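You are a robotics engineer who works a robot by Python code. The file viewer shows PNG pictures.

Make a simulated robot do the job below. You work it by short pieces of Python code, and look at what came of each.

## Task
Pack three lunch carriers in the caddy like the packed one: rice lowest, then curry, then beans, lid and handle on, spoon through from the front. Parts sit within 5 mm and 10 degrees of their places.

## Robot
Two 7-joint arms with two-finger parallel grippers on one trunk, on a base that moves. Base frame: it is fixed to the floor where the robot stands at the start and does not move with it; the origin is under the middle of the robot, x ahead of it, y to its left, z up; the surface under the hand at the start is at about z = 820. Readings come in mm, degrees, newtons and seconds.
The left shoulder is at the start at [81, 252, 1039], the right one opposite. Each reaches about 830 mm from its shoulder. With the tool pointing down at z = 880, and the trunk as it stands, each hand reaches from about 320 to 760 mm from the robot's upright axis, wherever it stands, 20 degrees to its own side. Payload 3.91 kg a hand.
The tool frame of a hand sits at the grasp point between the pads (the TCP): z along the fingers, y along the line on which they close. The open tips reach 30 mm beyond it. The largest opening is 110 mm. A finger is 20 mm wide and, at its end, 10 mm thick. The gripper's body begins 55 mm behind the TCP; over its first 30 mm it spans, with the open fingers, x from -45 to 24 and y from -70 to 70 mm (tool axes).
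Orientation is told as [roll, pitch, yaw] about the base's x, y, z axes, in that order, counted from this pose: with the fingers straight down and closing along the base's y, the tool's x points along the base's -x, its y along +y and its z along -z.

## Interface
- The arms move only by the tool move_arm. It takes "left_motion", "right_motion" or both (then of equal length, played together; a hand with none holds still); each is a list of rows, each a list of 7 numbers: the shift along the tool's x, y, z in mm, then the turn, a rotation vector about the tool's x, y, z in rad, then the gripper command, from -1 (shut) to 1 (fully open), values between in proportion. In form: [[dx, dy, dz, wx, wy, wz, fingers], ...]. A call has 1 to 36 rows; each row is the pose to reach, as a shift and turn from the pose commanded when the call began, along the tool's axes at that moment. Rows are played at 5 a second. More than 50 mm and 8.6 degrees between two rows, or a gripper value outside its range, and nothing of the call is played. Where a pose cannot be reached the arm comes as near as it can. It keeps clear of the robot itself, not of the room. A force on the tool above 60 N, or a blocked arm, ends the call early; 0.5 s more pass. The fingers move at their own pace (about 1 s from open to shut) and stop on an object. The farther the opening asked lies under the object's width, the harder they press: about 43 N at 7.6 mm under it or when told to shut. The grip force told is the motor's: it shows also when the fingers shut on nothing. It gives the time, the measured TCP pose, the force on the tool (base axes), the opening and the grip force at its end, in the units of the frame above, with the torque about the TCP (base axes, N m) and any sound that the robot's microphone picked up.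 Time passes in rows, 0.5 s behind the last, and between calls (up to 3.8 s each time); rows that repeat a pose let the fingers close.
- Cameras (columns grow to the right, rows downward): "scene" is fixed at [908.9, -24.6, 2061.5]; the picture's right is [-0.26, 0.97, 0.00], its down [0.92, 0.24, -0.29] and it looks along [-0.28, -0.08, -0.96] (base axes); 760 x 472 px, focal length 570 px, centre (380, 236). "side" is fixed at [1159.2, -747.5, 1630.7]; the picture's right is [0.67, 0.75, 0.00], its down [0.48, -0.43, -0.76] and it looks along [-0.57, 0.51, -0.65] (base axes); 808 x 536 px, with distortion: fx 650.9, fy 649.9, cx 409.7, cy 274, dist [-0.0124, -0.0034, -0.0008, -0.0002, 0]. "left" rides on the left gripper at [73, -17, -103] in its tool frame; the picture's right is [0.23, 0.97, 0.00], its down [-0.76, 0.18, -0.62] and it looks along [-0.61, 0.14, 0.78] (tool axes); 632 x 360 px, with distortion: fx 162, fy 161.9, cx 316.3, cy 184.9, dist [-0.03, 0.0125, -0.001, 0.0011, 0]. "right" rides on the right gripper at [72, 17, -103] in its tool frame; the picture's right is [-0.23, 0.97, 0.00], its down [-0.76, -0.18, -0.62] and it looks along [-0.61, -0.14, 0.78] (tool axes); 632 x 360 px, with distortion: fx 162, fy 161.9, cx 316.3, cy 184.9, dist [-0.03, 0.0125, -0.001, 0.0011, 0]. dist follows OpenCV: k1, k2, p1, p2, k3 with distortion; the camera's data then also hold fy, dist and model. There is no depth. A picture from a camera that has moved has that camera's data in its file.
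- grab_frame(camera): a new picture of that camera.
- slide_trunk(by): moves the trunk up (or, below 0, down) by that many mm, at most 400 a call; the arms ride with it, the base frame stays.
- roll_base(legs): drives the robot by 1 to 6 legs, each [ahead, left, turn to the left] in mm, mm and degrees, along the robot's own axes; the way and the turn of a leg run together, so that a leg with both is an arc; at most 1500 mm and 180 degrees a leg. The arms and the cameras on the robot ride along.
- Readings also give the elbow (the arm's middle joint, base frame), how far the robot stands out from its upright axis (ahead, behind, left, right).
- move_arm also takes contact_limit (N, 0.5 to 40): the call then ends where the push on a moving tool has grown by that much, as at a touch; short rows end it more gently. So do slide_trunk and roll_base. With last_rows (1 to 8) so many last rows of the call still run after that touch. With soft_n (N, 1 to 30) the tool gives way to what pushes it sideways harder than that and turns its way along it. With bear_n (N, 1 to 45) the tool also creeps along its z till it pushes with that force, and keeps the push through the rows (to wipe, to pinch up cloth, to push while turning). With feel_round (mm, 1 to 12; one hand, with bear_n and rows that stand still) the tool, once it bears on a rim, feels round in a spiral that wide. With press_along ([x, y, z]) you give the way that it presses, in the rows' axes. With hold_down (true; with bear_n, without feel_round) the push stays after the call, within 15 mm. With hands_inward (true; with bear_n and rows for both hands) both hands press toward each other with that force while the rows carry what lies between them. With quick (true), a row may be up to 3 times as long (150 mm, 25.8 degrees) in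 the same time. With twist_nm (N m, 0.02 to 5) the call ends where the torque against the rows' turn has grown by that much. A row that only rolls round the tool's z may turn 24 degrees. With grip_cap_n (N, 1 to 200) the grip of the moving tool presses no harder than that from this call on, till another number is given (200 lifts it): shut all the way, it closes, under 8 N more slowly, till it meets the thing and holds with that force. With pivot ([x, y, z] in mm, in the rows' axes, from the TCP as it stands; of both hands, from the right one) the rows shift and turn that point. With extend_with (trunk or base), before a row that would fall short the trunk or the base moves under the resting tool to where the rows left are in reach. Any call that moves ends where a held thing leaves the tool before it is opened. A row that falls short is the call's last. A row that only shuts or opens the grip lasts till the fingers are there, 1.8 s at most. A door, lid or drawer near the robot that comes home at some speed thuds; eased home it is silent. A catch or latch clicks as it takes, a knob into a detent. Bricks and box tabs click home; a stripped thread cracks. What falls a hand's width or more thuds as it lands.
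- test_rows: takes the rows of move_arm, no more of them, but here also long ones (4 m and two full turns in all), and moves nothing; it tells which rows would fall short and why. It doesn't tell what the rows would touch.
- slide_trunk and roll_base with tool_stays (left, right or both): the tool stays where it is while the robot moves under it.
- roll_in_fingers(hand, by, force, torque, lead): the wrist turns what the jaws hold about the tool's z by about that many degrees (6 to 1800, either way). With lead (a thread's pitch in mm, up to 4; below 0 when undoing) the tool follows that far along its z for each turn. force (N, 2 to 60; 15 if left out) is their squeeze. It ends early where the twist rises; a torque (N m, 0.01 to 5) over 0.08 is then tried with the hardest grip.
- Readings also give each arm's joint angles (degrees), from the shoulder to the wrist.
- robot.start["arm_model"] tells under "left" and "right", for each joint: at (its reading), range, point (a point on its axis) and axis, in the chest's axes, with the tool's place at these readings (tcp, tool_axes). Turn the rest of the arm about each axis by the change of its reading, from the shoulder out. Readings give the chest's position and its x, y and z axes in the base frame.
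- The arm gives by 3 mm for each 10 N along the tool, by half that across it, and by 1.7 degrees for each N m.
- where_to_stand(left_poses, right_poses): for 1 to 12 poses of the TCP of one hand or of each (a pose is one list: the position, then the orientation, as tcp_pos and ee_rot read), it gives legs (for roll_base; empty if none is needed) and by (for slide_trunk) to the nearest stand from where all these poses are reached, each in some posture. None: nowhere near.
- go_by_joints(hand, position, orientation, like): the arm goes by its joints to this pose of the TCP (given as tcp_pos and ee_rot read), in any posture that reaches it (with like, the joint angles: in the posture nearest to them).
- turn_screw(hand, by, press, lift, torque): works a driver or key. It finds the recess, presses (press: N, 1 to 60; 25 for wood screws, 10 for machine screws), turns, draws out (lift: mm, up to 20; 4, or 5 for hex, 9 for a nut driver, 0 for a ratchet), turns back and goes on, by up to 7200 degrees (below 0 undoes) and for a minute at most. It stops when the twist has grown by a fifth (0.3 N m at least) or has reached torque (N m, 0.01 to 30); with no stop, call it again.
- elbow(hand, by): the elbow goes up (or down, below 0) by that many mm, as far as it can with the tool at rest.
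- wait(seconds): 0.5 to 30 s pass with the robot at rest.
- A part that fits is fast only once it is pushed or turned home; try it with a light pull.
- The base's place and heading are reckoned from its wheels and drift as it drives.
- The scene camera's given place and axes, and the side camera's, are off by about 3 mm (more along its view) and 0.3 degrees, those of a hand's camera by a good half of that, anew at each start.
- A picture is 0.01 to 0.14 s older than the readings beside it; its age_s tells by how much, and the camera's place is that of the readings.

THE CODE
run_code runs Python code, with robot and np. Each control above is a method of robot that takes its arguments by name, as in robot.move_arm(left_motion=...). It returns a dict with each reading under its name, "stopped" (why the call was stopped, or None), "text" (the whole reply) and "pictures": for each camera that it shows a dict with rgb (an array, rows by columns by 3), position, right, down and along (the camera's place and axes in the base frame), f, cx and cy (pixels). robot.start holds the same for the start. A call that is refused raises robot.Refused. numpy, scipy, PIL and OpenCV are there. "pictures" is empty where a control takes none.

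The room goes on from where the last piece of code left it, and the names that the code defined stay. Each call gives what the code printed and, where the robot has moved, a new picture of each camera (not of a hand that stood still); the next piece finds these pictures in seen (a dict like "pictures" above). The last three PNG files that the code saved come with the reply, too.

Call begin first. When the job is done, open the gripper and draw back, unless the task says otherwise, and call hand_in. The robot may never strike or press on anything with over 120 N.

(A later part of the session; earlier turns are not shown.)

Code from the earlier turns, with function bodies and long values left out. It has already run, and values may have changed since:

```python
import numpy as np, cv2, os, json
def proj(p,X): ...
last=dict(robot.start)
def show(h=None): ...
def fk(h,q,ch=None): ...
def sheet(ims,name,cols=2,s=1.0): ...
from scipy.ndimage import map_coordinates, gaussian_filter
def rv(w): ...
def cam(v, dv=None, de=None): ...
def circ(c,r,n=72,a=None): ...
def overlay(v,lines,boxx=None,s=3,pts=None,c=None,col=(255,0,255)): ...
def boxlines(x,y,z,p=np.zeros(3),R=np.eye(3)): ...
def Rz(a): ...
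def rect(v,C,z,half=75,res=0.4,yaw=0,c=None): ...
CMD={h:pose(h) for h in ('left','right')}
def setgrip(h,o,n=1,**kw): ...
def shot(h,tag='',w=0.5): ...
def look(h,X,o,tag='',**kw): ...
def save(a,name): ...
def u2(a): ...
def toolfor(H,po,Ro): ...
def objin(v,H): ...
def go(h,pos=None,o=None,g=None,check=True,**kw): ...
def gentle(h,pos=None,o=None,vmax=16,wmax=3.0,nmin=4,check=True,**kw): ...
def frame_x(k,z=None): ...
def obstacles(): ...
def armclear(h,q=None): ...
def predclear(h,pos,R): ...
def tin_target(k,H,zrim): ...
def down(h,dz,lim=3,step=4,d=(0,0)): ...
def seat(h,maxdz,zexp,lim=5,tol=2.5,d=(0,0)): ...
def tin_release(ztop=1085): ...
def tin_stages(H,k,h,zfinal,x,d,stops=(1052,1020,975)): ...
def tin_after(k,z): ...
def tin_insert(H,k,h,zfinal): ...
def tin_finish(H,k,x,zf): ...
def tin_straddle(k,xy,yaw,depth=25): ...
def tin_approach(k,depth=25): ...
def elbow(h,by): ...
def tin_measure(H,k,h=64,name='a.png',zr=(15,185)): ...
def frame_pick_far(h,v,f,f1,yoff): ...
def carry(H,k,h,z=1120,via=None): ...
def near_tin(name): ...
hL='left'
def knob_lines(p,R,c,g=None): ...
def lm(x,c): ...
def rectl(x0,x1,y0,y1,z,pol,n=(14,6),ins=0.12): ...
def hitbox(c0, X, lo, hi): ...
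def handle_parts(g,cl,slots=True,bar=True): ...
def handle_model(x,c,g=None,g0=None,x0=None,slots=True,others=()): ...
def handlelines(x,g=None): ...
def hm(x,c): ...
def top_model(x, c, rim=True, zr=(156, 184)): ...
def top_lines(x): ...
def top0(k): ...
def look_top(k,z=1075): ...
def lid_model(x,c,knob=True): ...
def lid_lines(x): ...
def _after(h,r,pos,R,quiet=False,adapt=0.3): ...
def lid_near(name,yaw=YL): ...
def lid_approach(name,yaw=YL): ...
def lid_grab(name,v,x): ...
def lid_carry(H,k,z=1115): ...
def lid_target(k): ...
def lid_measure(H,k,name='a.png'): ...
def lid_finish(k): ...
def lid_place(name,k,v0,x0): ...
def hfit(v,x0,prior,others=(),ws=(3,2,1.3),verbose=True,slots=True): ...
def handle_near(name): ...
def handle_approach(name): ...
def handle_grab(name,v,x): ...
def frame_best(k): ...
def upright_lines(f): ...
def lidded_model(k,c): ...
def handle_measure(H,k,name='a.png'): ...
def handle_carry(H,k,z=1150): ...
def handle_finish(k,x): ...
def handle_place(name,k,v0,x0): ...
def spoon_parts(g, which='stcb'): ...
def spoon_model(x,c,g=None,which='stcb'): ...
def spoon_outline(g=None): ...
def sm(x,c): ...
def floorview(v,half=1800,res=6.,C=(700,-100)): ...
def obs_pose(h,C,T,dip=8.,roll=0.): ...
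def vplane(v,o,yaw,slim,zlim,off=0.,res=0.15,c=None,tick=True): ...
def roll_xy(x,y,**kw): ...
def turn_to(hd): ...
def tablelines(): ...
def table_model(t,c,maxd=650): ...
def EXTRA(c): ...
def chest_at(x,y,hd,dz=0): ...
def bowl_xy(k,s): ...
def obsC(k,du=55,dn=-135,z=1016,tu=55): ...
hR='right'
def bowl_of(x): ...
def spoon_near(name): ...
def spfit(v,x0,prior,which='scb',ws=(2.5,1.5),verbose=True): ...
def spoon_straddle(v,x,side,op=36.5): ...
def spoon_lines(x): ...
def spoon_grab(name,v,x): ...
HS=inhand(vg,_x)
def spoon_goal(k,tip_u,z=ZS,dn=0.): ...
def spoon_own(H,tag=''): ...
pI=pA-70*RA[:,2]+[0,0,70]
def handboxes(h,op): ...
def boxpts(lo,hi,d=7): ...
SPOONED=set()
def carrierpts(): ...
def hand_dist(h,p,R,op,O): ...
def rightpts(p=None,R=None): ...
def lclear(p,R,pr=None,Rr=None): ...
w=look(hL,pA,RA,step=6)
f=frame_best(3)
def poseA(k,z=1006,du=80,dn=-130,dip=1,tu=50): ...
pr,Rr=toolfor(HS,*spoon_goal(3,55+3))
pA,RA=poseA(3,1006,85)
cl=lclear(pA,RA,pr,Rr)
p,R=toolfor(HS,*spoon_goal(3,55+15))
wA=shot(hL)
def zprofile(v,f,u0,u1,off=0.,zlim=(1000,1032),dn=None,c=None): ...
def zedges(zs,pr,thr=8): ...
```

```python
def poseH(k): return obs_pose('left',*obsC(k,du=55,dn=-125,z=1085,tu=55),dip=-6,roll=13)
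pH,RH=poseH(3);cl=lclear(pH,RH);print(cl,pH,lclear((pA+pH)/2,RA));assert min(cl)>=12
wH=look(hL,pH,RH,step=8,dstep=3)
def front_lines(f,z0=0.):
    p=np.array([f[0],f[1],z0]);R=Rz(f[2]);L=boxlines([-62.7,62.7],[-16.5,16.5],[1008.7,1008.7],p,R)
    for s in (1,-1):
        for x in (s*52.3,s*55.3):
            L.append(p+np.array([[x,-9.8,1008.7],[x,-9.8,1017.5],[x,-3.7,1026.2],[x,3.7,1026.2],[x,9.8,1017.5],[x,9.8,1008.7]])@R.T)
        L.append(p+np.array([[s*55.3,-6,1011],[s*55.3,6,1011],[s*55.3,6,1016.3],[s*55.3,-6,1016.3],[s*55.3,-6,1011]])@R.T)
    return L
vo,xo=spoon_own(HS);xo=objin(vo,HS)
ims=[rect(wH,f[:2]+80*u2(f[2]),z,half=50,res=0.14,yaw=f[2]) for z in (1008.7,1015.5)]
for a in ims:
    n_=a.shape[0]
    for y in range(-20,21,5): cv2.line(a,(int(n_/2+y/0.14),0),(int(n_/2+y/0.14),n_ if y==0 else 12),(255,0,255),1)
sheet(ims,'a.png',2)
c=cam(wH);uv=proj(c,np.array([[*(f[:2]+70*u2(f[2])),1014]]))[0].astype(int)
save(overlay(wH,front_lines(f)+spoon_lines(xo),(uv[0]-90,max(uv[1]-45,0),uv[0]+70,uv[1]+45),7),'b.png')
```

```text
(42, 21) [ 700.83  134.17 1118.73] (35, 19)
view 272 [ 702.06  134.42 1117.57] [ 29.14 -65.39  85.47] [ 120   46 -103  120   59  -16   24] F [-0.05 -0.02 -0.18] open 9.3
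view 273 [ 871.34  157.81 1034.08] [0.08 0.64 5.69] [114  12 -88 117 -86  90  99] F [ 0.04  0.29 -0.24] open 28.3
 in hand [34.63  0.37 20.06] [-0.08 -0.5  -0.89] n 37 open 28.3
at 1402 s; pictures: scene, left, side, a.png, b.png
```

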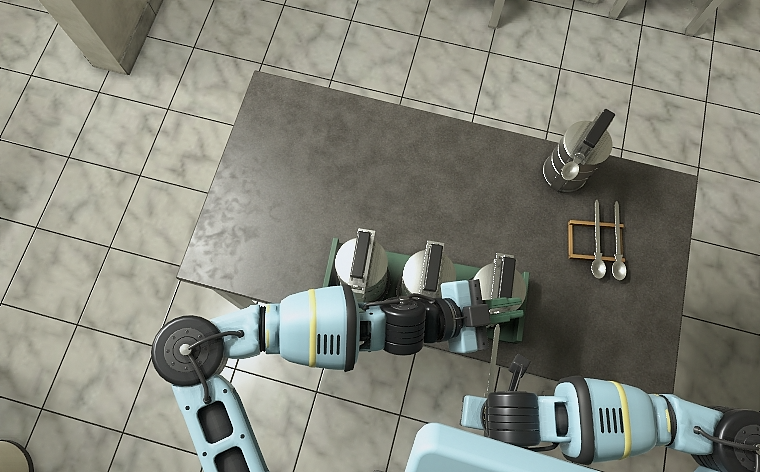

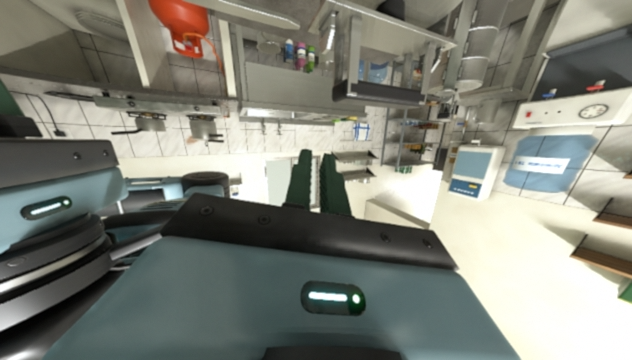

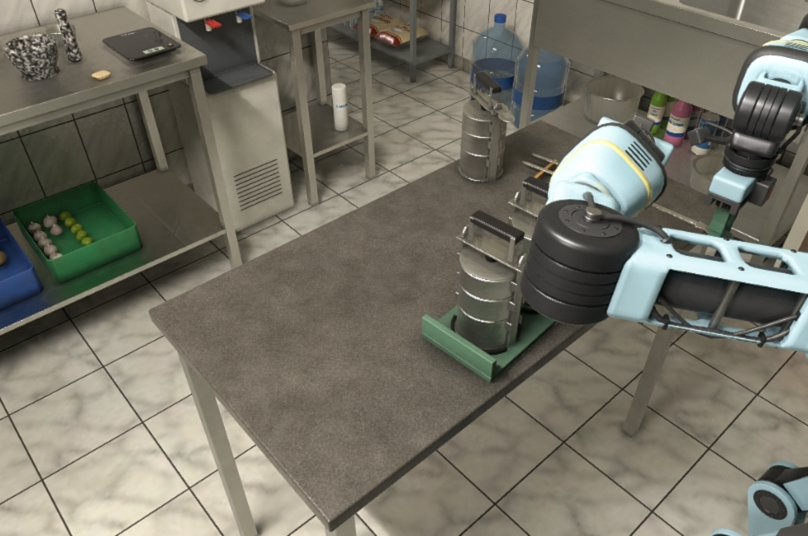

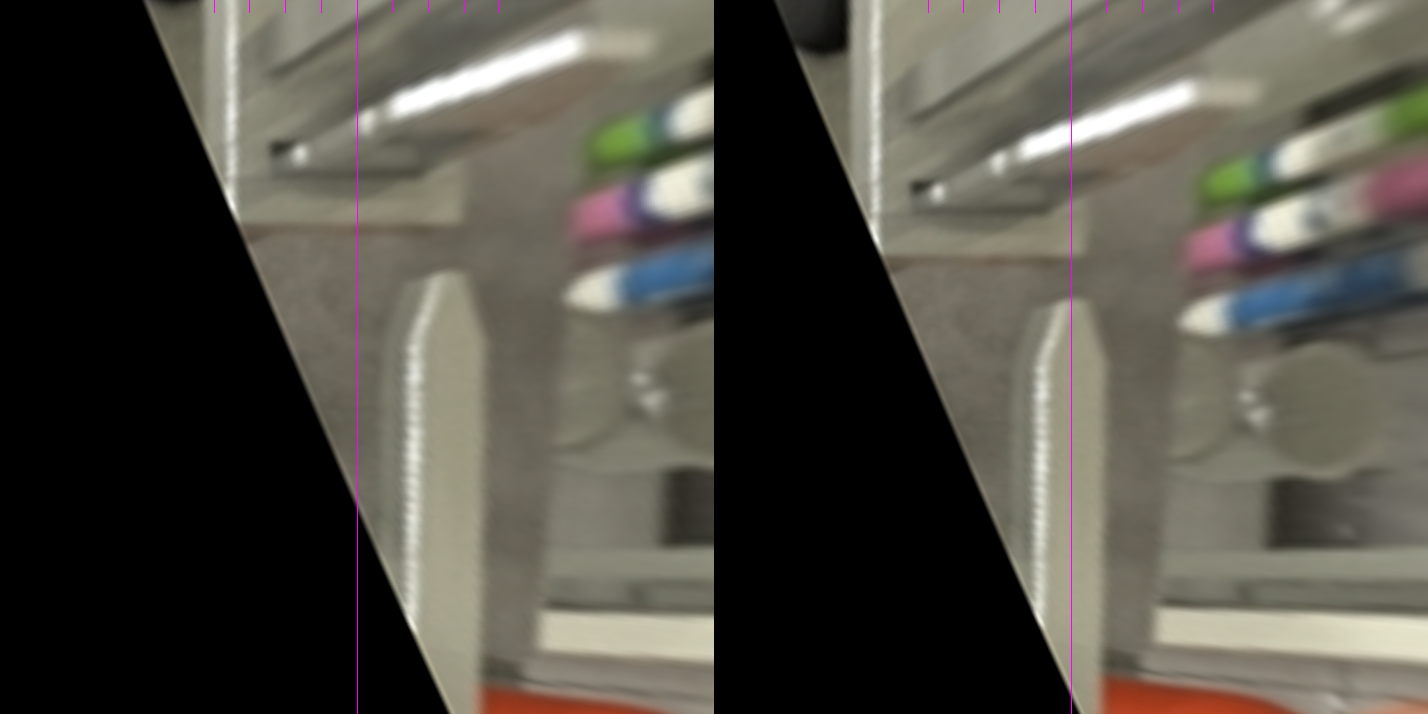

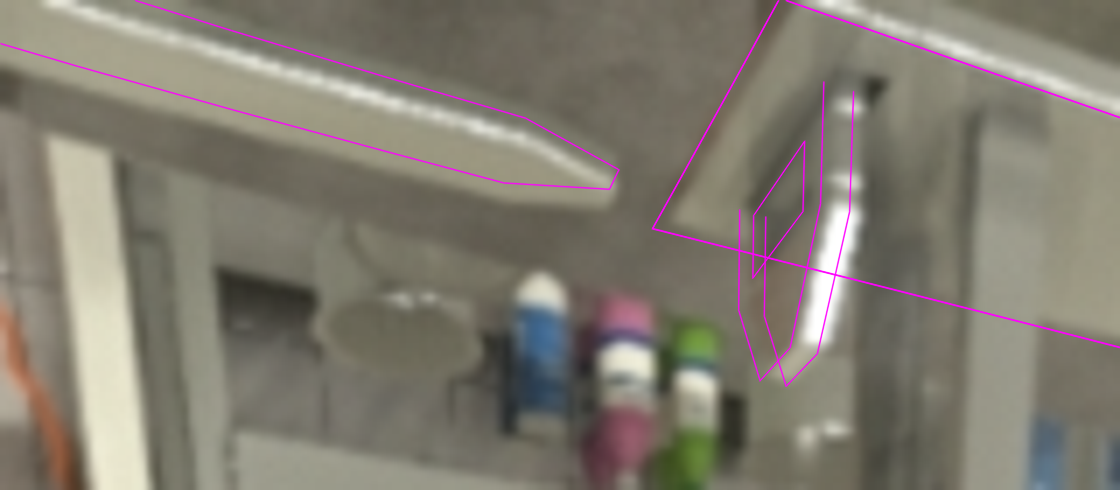

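```python
pA,RA=poseA(3,1006,70)
wA0=look(hL,pA,RA,step=8,dstep=3)
def push(k,du,dn=0.,dz=0.,step=1.5,lim=2.5,pitch=0.):
    f=frame_best(k);u=np.r_[u2(f[2]),0];n=np.r_[u2(f[2]+90),0];assert abs(dn)<4 and abs(dz)<4 and abs(pitch)<1.5
    p0,Rc=CMD[hR]
    r=go(hR,p0-du*u+dn*n+[0,0,dz],rv(np.radians(pitch)*n)@Rc,step=step,ease=False,contact_limit=lim,quiet=True,check=False,adapt=0)
    P=np.array(last['right_tcp_pos']);d=P[:2]-f[:2];print('push',du,'ok' if r['ok'] else 'TOUCH','tcp u %.1f n %.1f z %.1f'%(d@u[:2],d@n[:2],P[2]),'F',last['right_ft_force'],'T',last['right_ft_torque']);return r['ok']
def edge_near(E,z,sign,w=1.6):
    c=[(abs(g),zz) for zz,g in E if abs(zz-z)<w and g*sign>0];return max(c)[1] if c else np.nan
def side_report(w,k,ulist):
    f=frame_best(k)
    pl=[]
    for u0,u1 in [(20,35),(0,15),(-30,-20)]:
        E=zedges(*zprofile(w,f,u0,u1,off=-16.5,zlim=(1001,1014)));pl.append((edge_near(E,1005.7,1,2.2),edge_near(E,1008.8,-1,2.2)))
    print('plate bottom/top',pl);print('slot',zedges(*zprofile(w,f,54.5,54.5,dn=(-2,3),zlim=(1003,1030))))
    for u0,u1 in ulist: print('shank',u0,u1,zedges(*zprofile(w,f,u0,u1,zlim=(1009.5,1019)),thr=15))
ok=push(3,13,dn=-0.4,dz=-0.5)
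wA=shot(hL);side_report(wA,3,[(63,68),(72,80),(100,110),(140,150)])
save(vplane(wA,f,f[2],(35,100),(1002,1030),res=0.06),'a.png')
```

```text
view 274 [ 716.11  103.65 1088.11] [ 99.16 -76.74  25.95] [ 66  50 -60 125  10 -13  40] F [0.44 0.14 0.26] open 9.3
push 13 ok tcp u 221.3 n -1.4 z 1033.3 F [-1.3, 0.5, -0.6] T [-0.02, 0.01, 0.01]
view 275 [ 716.09  103.5  1088.04] [ 99.09 -76.74  25.97] [ 66  50 -60 125  10 -13  40] F [ 0.15 -0.16  0.33] open 9.3
plate bottom/top [(1006.0, nan), (1005.9, 1009.3), (1006.2, 1009.4)]
slot [(1003.5, -14), (1005.8, 22), (1009.3, -15), (1011.0, 53), (1014.3, -11), (1016.0, -44), (1017.1, 16), (1019.0, 12), (1021.5, -12), (1027.2, -53)]
shank 63 68 [(1013.0, -96), (1016.0, 44)]
shank 72 80 [(1012.9, -86), (1014.0, 37), (1015.8, 40)]
shank 100 110 [(1012.8, -94), (1013.8, 114), (1015.9, -24)]
shank 140 150 [(1012.9, -64), (1016.1, 109), (1017.3, -79), (1018.6, 70)]
at 1408 s; pictures: scene, right, left, side, a.png
```

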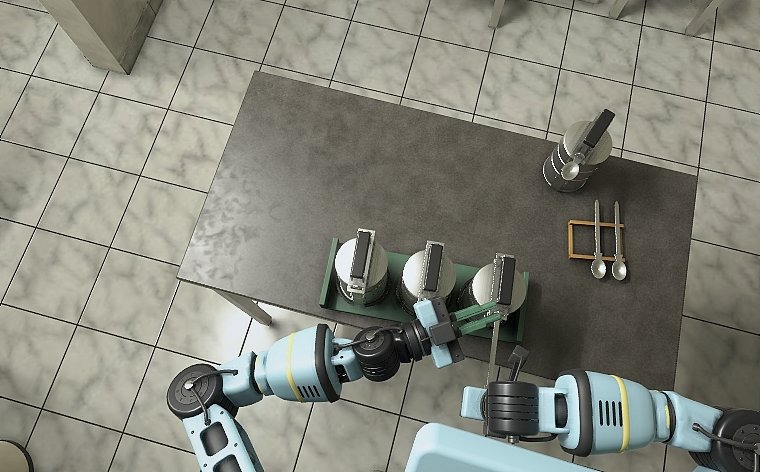

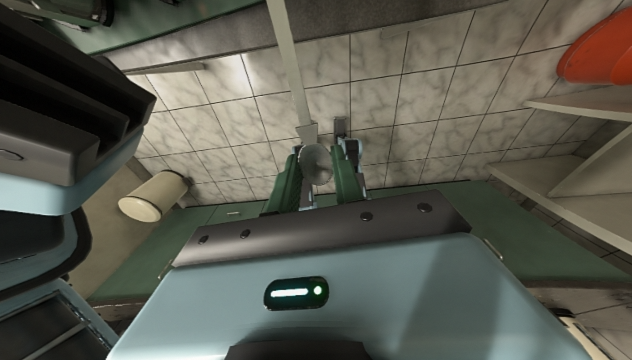

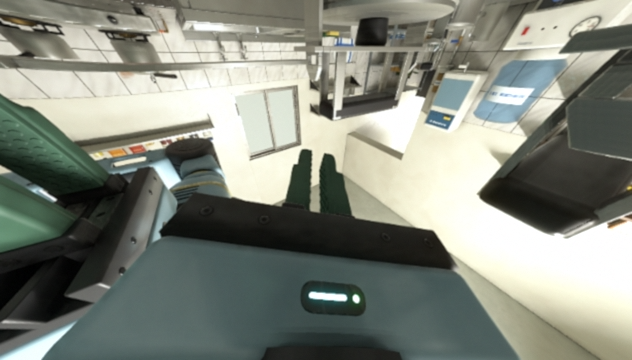

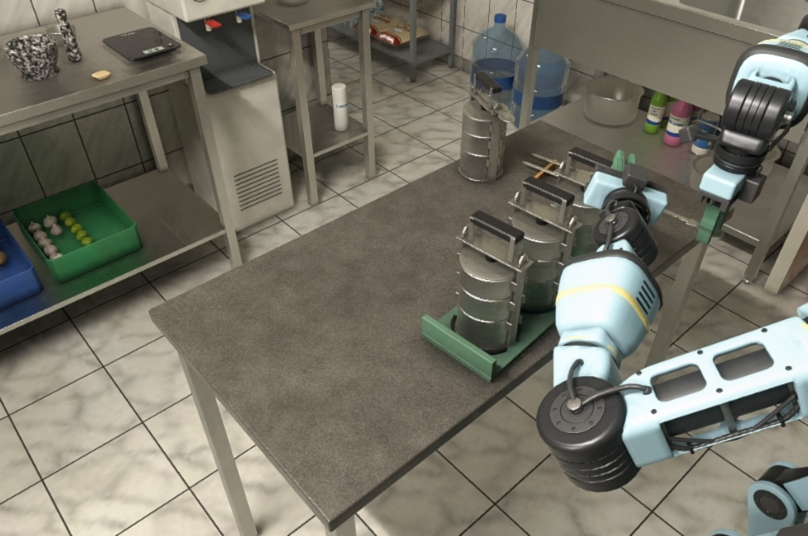

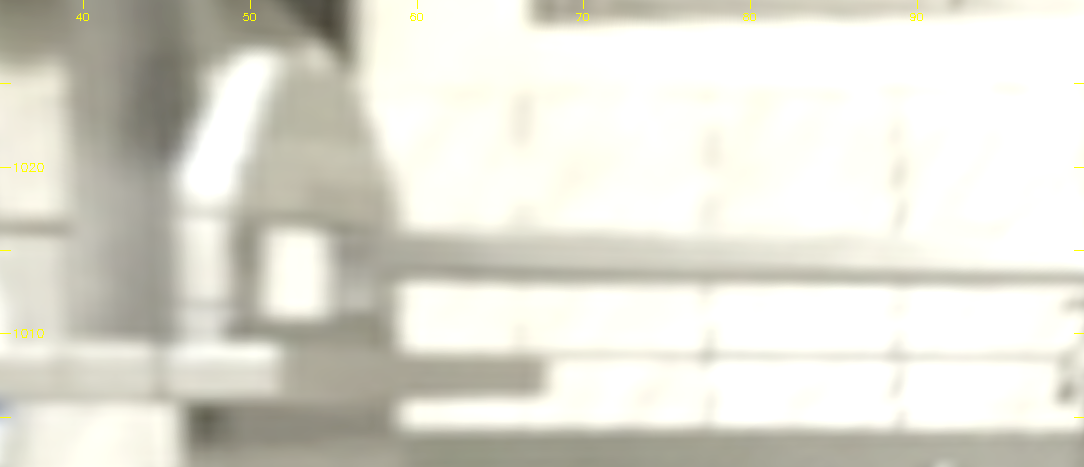

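```python
ok=push(3,13,dz=-0.5,step=1.2)
wA=shot(hL);side_report(wA,3,[(63,68),(72,80),(100,110),(130,140)])
sheet([vplane(w,f,f[2],(25,100),(1002,1030),res=0.07) for w in (wA0,wA)],'a.png',1)
def poseB(k,z=1004,du=75,dn=-205,tu=0): return obs_pose('left',*obsC(k,du=du,dn=dn,z=z,tu=tu),dip=1,roll=13)
for du,dn in [(75,-205),(60,-220),(90,-220),(75,-240),(50,-190)]:
    pB,RB=poseB(3,du=du,dn=dn);print(du,dn,[lclear(pB,RB,*toolfor(HS,*spoon_goal(3,t))) for t in (0,-45,-71)],predclear(hL,pB,RB)[:2],np.linalg.norm(pB-190*RB[:,2]-fk(hL,last['left_joint angles'])[2][1]).round())
```

```text
push 13 ok tcp u 208.4 n -2.2 z 1033.2 F [0.1, 0.1, 0.0] T [0.01, -0.04, -0.01]
view 276 [ 715.92  102.16 1087.3 ] [ 99.23 -76.77  25.8 ] [ 66  50 -60 125  10 -13  40] F [ 0.14 -0.44  0.16] open 9.3
plate bottom/top [(1005.2, nan), (1005.1, 1008.6), (1005.4, 1008.6)]
slot [(1003.3, -9), (1005.0, 19), (1007.3, 14), (1008.7, -42), (1010.2, 38), (1012.3, 50), (1014.1, 40), (1015.3, -72), (1024.1, 13), (1026.1, -35)]
shank 63 68 [(1011.4, -96), (1012.4, 53), (1014.5, 41)]
shank 72 80 [(1011.4, -98), (1012.4, 58), (1014.0, 32)]
shank 100 110 [(1011.3, -81), (1012.2, 136), (1014.6, -32)]
shank 130 140 [(1011.4, -135), (1014.9, 86), (1017.2, -25), (1018.6, 21)]
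75 -205 [(22, 60), (22, 23), (22, 17)] (86, np.float64(0.0)) 336.0
60 -220 [(19, 71), (19, 35), (19, 28)] (70, np.float64(0.0)) 357.0
90 -220 [(24, 58), (24, 33), (24, 33)] (102, np.float64(0.0)) 322.0
75 -240 [(21, 71), (21, 49), (21, 49)] (90, np.float64(0.0)) 344.0
50 -190 [(20, 50), (20, 28), (20, 6)] (59, np.float64(0.0)) 364.0
at 1411 s; pictures: scene, right, side, a.png
```

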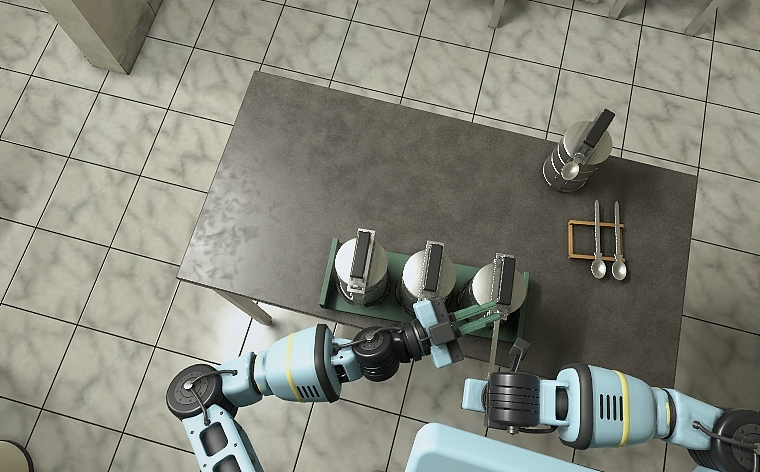

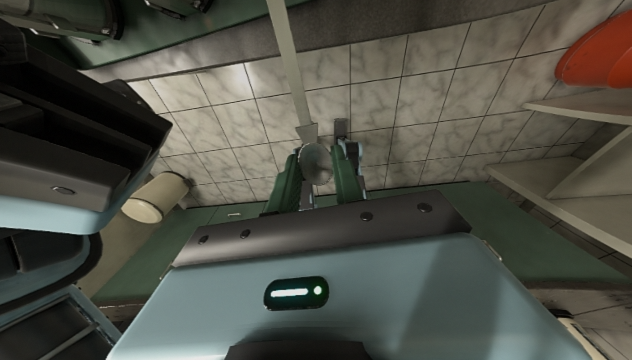

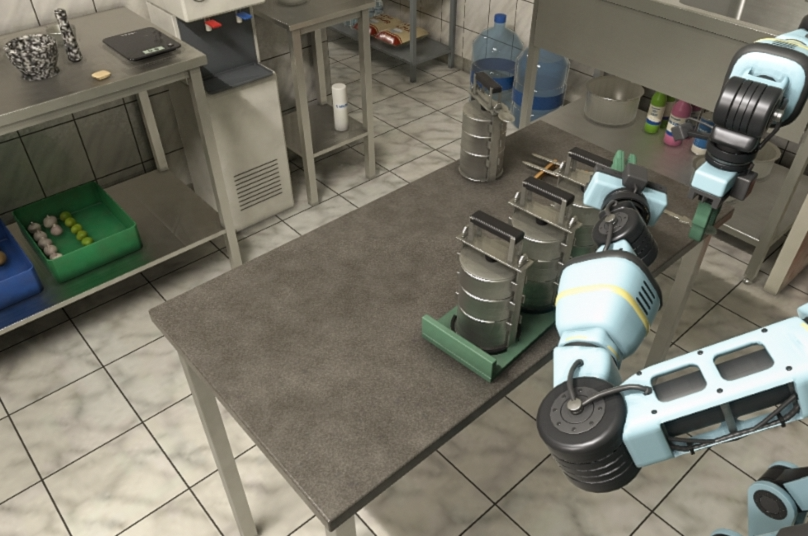

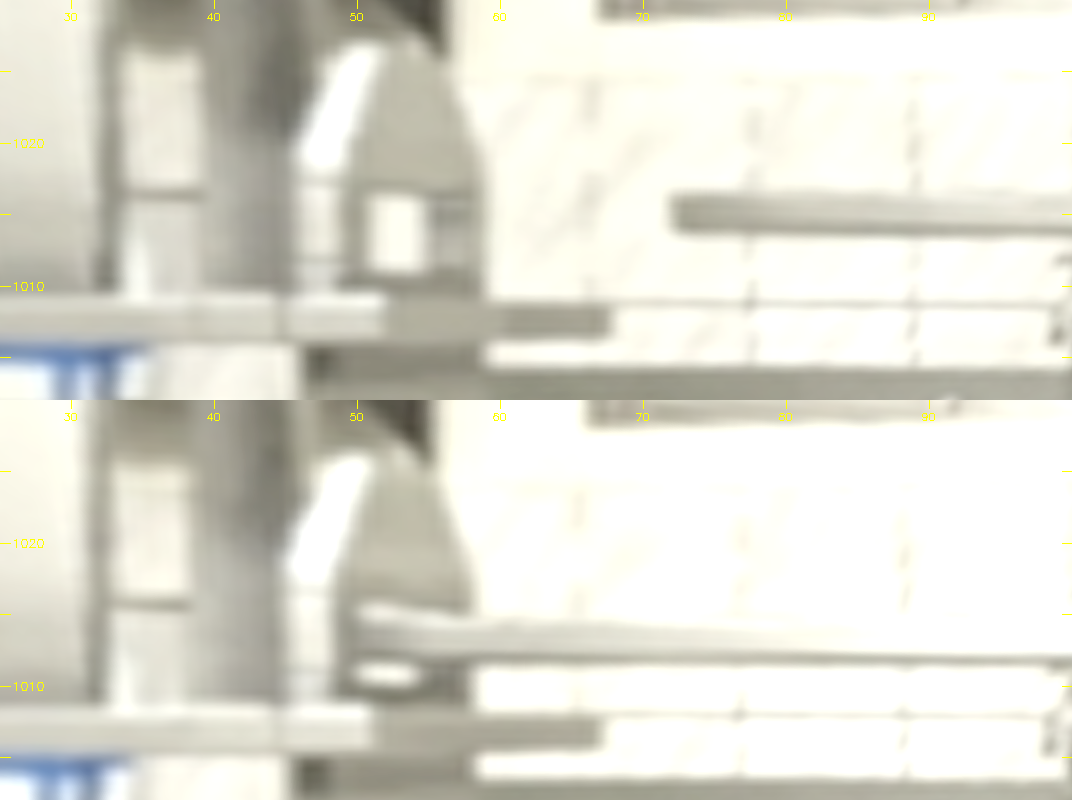

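```python
pB,RB=poseB(3,du=75,dn=-218)
go(hL,pA+(pB-pA)*0.5+[8,0,5],RA,step=8)
wB0=look(hL,pB,RB,step=8,dstep=3)
ok=push(3,40,step=3)
wB=shot(hL);side_report(wB,3,[(10,20),(65,75),(85,95),(110,125)])
def diffv(a,b): 
    w=dict(b);w['rgb']=np.clip(128+2*(b['rgb'].astype(float)-a['rgb'].astype(float)*b['rgb'][:100].mean()/a['rgb'][:100].mean()),0,255).astype(np.uint8);return w
sheet([vplane(w,f,f[2],(-75,100),(1000,1030),res=0.13) for w in (wB,diffv(wB0,wB))],'a.png',1)
```

```text
view 277 [ 728.53   14.77 1082.26] [ 96.23 -77.12  29.74] [ 58  65 -53 127  12  -1  42] F [0.05 0.3  0.49] open 9.3
push 40 ok tcp u 168.9 n -1.6 z 1032.0 F [0.0, 0.4, 0.4] T [-0.02, -0.01, 0.01]
view 278 [ 728.53   14.83 1082.12] [ 96.29 -77.12  29.73] [ 58  65 -53 127  12  -1  42] F [0.03 0.04 0.04] open 9.3
plate bottom/top [(1006.2, 1009.7), (1005.4, 1009.4), (1006.8, 1008.6)]
slot [(1006.2, 55), (1009.1, -63), (1011.3, 55), (1014.3, -70), (1016.3, 30), (1025.7, 26)]
shank 10 20 [(1010.4, -50), (1013.3, 33)]
shank 65 75 [(1010.2, -29), (1011.7, 38), (1013.8, -19)]
shank 85 95 [(1009.9, -38), (1011.6, 68)]
shank 110 125 [(1009.9, -24), (1011.7, 44)]
at 1419 s; pictures: scene, right, left, side, a.png
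```

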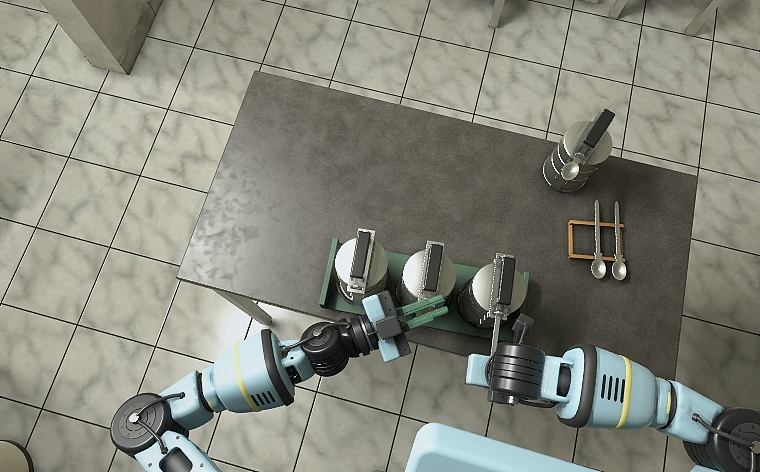

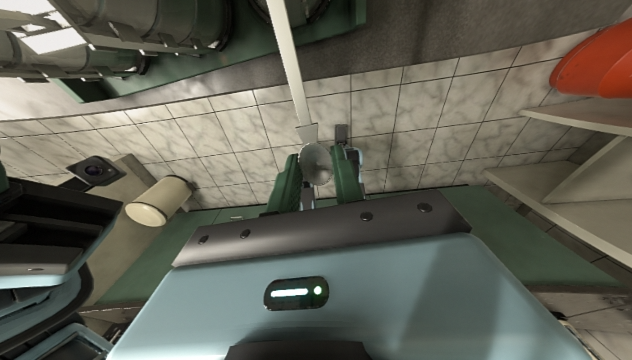

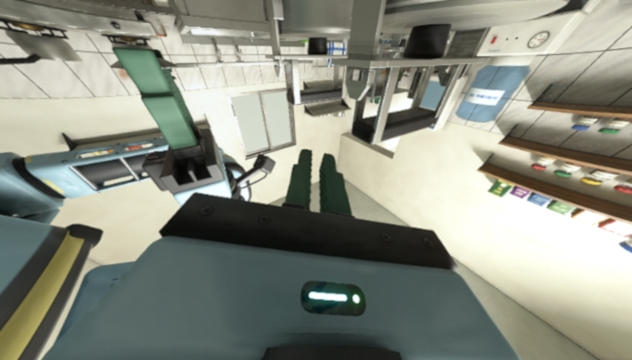

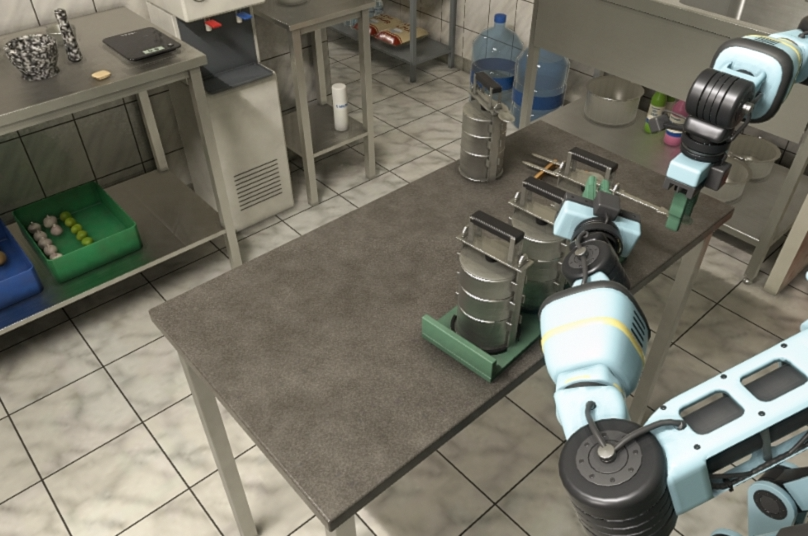

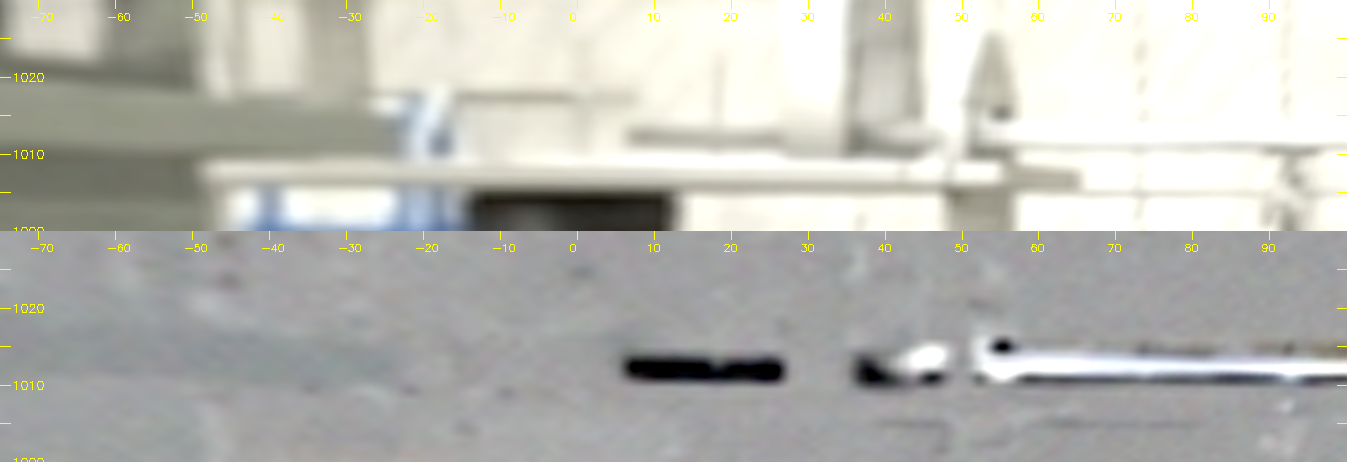

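```python
def centroid(zs,pr,lo,hi):
    m=(zs>=lo)&(zs<=hi);p=np.maximum(pr[m]-0.25*pr[m].max(),0);return float((zs[m]*p).sum()/p.sum()),round(float(pr[m].max()))
def far_report(w0,w,k,ulist):
    f=frame_best(k);c=cam(w)
    zs,pr=zprofile(w,f,59,63,zlim=(1001,1013));zp=centroid(zs,pr.max()-pr,1004,1009.6);out=[]
    wd=dict(w);wd['rgb']=np.abs(w['rgb'].astype(float)-w0['rgb'].astype(float)*w['rgb'][:100].mean()/w0['rgb'][:100].mean())
    for u0,u1 in ulist:
        zs,pr=zprofile(wd,f,u0,u1,zlim=(1005,1022),c=c);z,a=centroid(zs,pr,1008.5,1019);out.append(((u0+u1)/2,round(z,2),a))
    print('plate middle %.2f -> slot middle %.2f'%(zp[0],zp[0]+6.25),'shank',out)
far_report(wB0,wB,3,[(8,16),(17,25)])
ok=push(3,25,dz=1.3,step=2.5)
wB=shot(hL);far_report(wB0,wB,3,[(-14,-6),(-5,5),(8,16),(17,25)])
vo,xo=spoon_own(HS)
sheet([vplane(w,f,f[2],(-75,100),(1000,1030),res=0.13) for w in (wB,diffv(wB0,wB))],'a.png',1)
```

```text
plate middle 1006.58 -> slot middle 1012.83 shank [(12.0, 1012.1, 84), (21.0, 1011.85, 75)]
push 25 ok tcp u 142.2 n -2.2 z 1033.9 F [0.1, 0.3, -1.1] T [0.0, 0.0, -0.03]
view 279 [ 728.52   14.83 1082.11] [ 96.23 -77.12  29.79] [ 58  65 -53 127  12  -1  42] F [ 0.   -0.13  0.15] open 9.3
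plate middle 1006.59 -> slot middle 1012.84 shank [(-10.0, 1013.88, 50), (0.0, 1013.57, 57), (12.0, 1013.72, 65), (21.0, 1013.59, 62)]
view 280 [ 780.25  149.11 1034.14] [0.05 0.62 5.74] [114  11 -89  99 -87  91  82] F [-0.4   0.25 -0.51] open 28.3
 in hand [34.7   0.26 20.05] [-0.05 -0.62 -0.96] n 47 open 28.3
at 1423 s; pictures: scene, right, side, a.png
```

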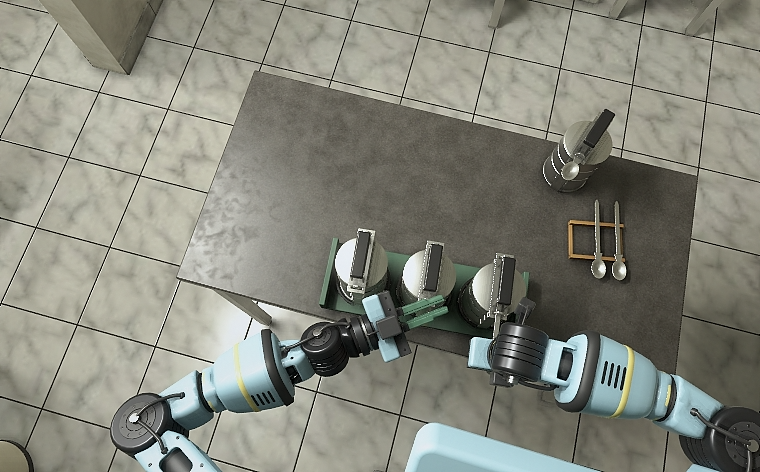

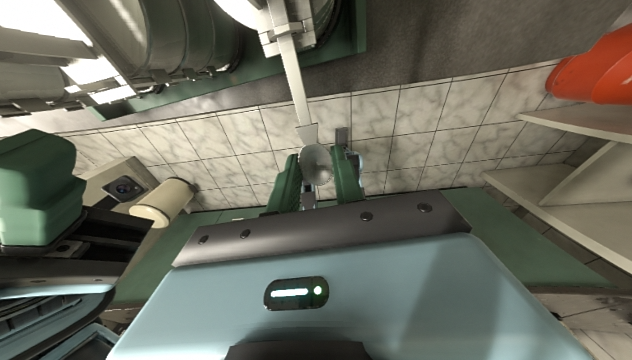

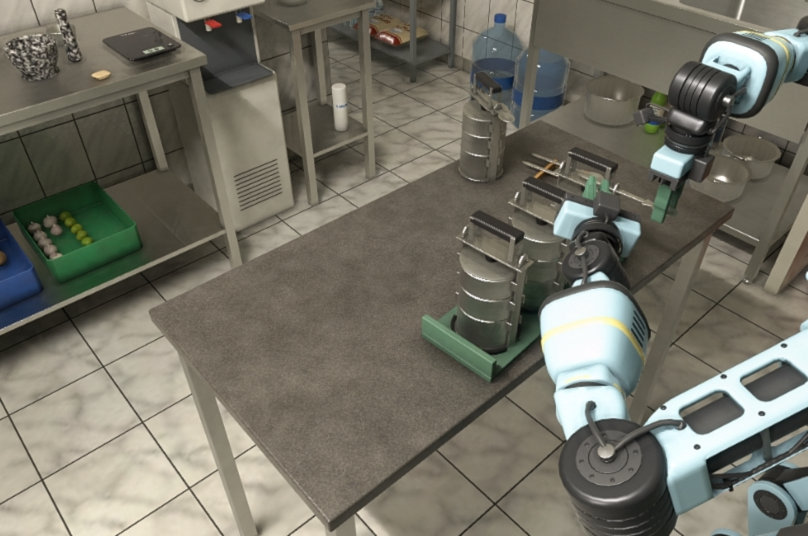

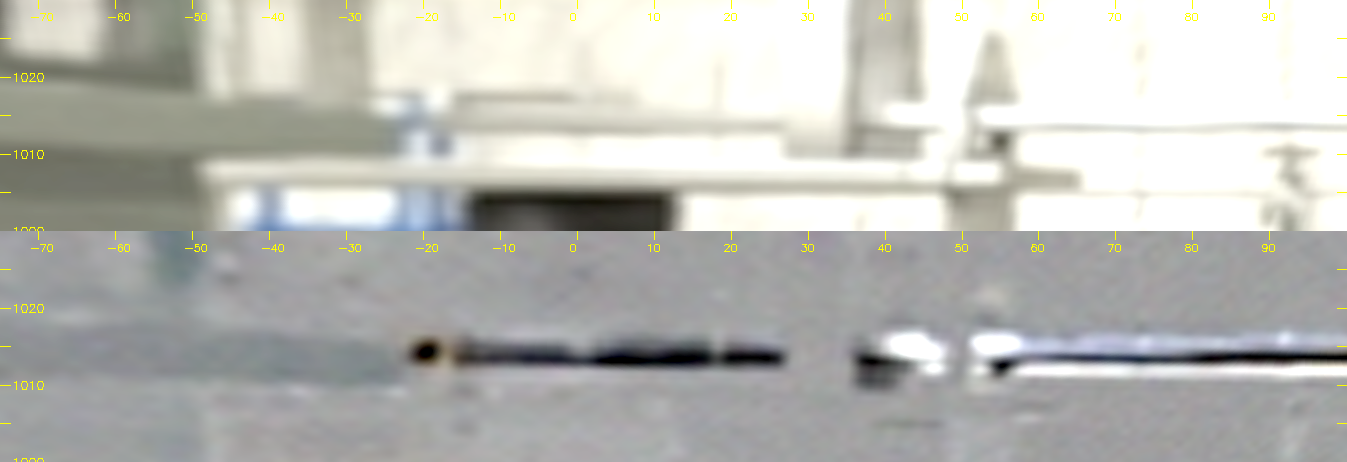

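```python
def own_rect(v,k,uc=55):
    f=frame_best(k);ims=[rect(v,f[:2]+uc*u2(f[2]),z,half=36,res=0.12,yaw=f[2]).copy() for z in (1008.7,1015.0)]
    for a in ims:
        n_=a.shape[0]
        for y in range(-20,21,5): cv2.line(a,(int(n_/2+y/0.12),n_-(40 if y==0 else 14)),(int(n_/2+y/0.12),n_),(255,0,255),1)
        for x in range(-30,31,10): cv2.putText(a,str(uc+x),(2,int(n_/2+x/0.12)+4),0,0.4,(255,255,0),1);cv2.line(a,(24,int(n_/2+x/0.12)),(36,int(n_/2+x/0.12)),(255,255,0),1)
    return ims
def nprofile(v,f,u0,u1,z,nlim=(-24,24)):
    c=cam(v);ns=np.arange(*nlim,0.1);U,N=np.meshgrid(np.linspace(u0,u1,12),ns)
    X=np.c_[U.ravel(),N.ravel(),np.zeros(U.size)]@Rz(f[2]).T+[f[0],f[1],z];uv=proj(c,X)
    return ns,map_coordinates(v['rgb'].astype(float).mean(2),[uv[:,1],uv[:,0]],order=3,mode='nearest').reshape(U.shape).mean(1)
ok=push(3,26,dz=-0.9,step=2.5)
wB=shot(hL);far_report(wB0,wB,3,[(-21,-17),(-14,-6),(-5,5),(8,16),(17,25)])
vo,xo=spoon_own(HS);d=xo[:2]-f[:2];print('collar u,n',d@u2(f[2]),d@u2(f[2]+90),'yaw',xo[5]-f[2])
print('plate',zedges(*nprofile(vo,f,58,61.5,1008.7)));print('shank',zedges(*nprofile(vo,f,66,74,1015)))
sheet([vplane(w,f,f[2],(-75,100),(1000,1030),res=0.13) for w in (wB,diffv(wB0,wB))],'a.png',1);sheet(own_rect(vo,3),'b.png',2)
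```

```text
push 26 ok tcp u 117.8 n -1.1 z 1034.2 F [-0.5, -0.4, -0.9] T [-0.05, 0.01, 0.0]
view 281 [ 728.51   14.81 1082.11] [ 96.29 -77.17  29.73] [ 58  65 -53 127  12  -1  42] F [0.08 0.08 0.2 ] open 9.3
plate middle 1006.52 -> slot middle 1012.77 shank [(-19.0, 1012.76, 24), (-10.0, 1012.48, 41), (0.0, 1012.36, 48), (12.0, 1012.18, 65), (21.0, 1012.09, 47)]
view 282 [ 755.08  147.41 1033.56] [0.08 0.67 5.74] [113  10 -89  93 -87  92  78] F [-0.09 -0.1  -0.01] open 28.3
 in hand [34.66  0.17 19.98] [-0.06 -0.63 -0.97] n 34 open 28.3
collar u,n 83.06754474886353 -1.9935610041889769 yaw -0.18512257135677146
plate [(-17.6, 126), (-14.1, -8), (-7.3, 37), (-6.3, -28), (2.1, -82), (6.9, 22), (15.5, -85)]
shank [(-6.2, 106), (2.6, -85)]
at 1426 s; pictures: scene, right, side, a.png, b.png
```

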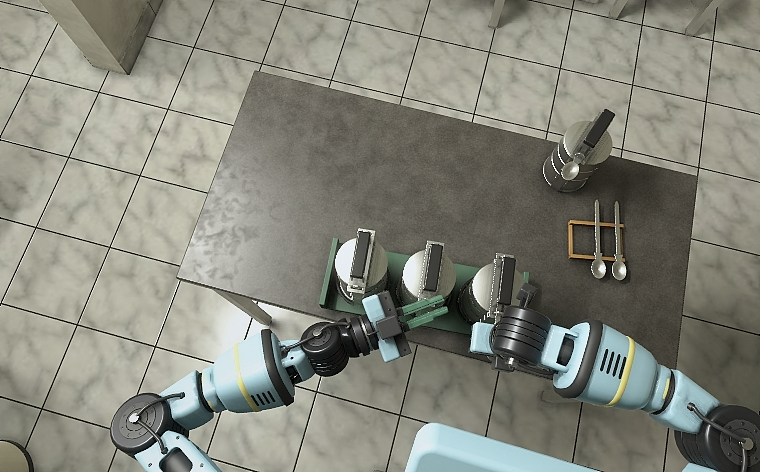

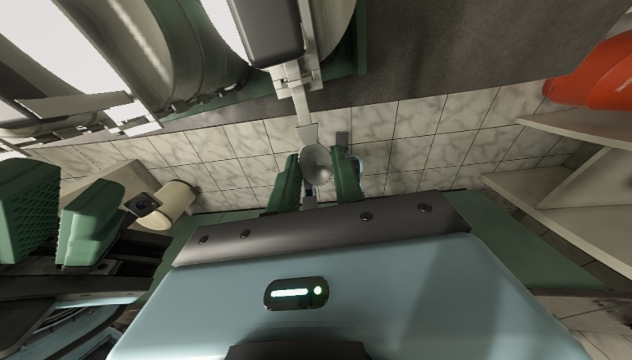

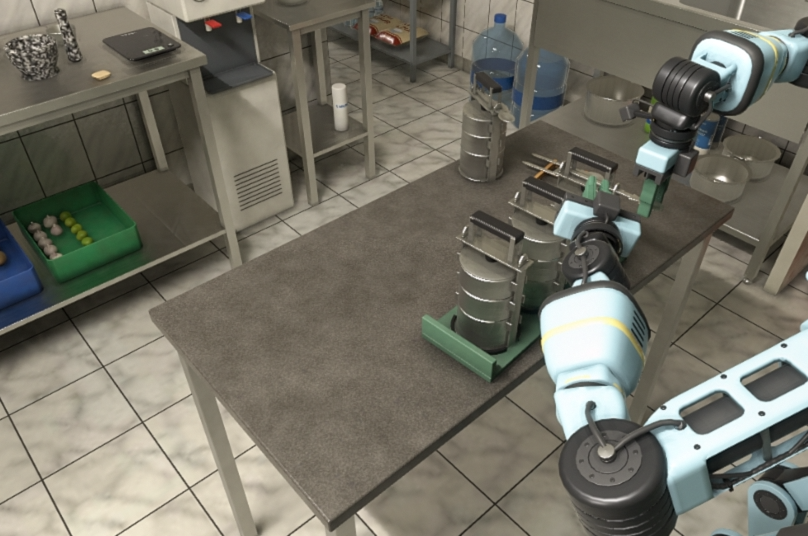

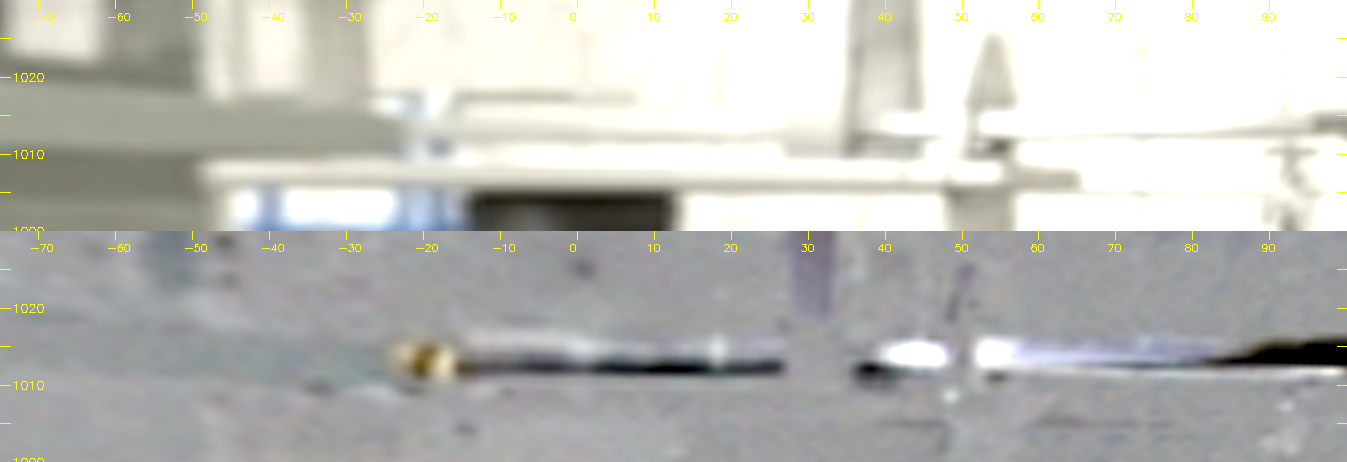

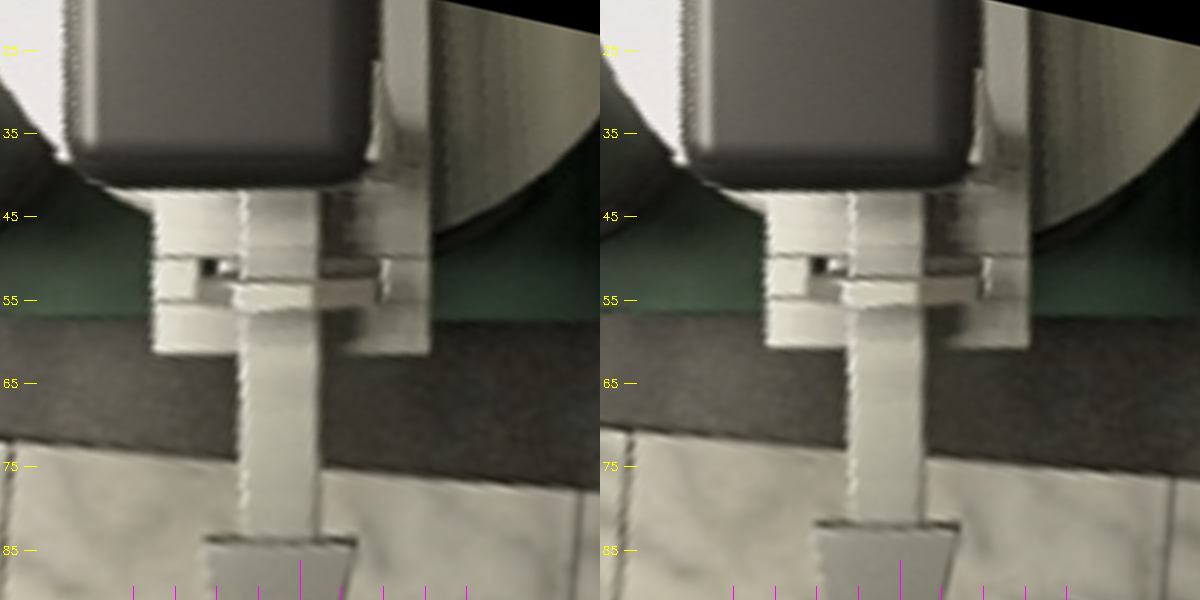

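```python
ok=push(3,16,dn=0.4,step=1.0)
wB2=shot(hL);vo,xo=spoon_own(HS)
sheet([vplane(w,f,f[2],(-75,100),(995,1062),res=0.16) for w in (wB2,diffv(wB,wB2))],'a.png',1);sheet(own_rect(vo,3),'b.png',2)
```

```text
push 16 ok tcp u 99.8 n 1.2 z 1032.3 F [-0.3, 0.8, -0.8] T [-0.03, -0.03, 0.01]
view 283 [ 728.51   14.81 1082.12] [ 96.29 -77.17  29.73] [ 58  65 -53 127  12  -1  42] F [ 0.28  0.43 -0.25] open 9.3
view 284 [ 737.73  147.71 1032.33] [0.1  0.65 5.73] [113   9 -89  89 -88  92  74] F [-0.05  0.11 -0.47] open 28.3
 in hand [34.68 -0.1  19.94] [-0.11 -0.61 -0.36] n 35 open 28.3
at 1431 s; pictures: scene, right, side, a.png, b.png
```

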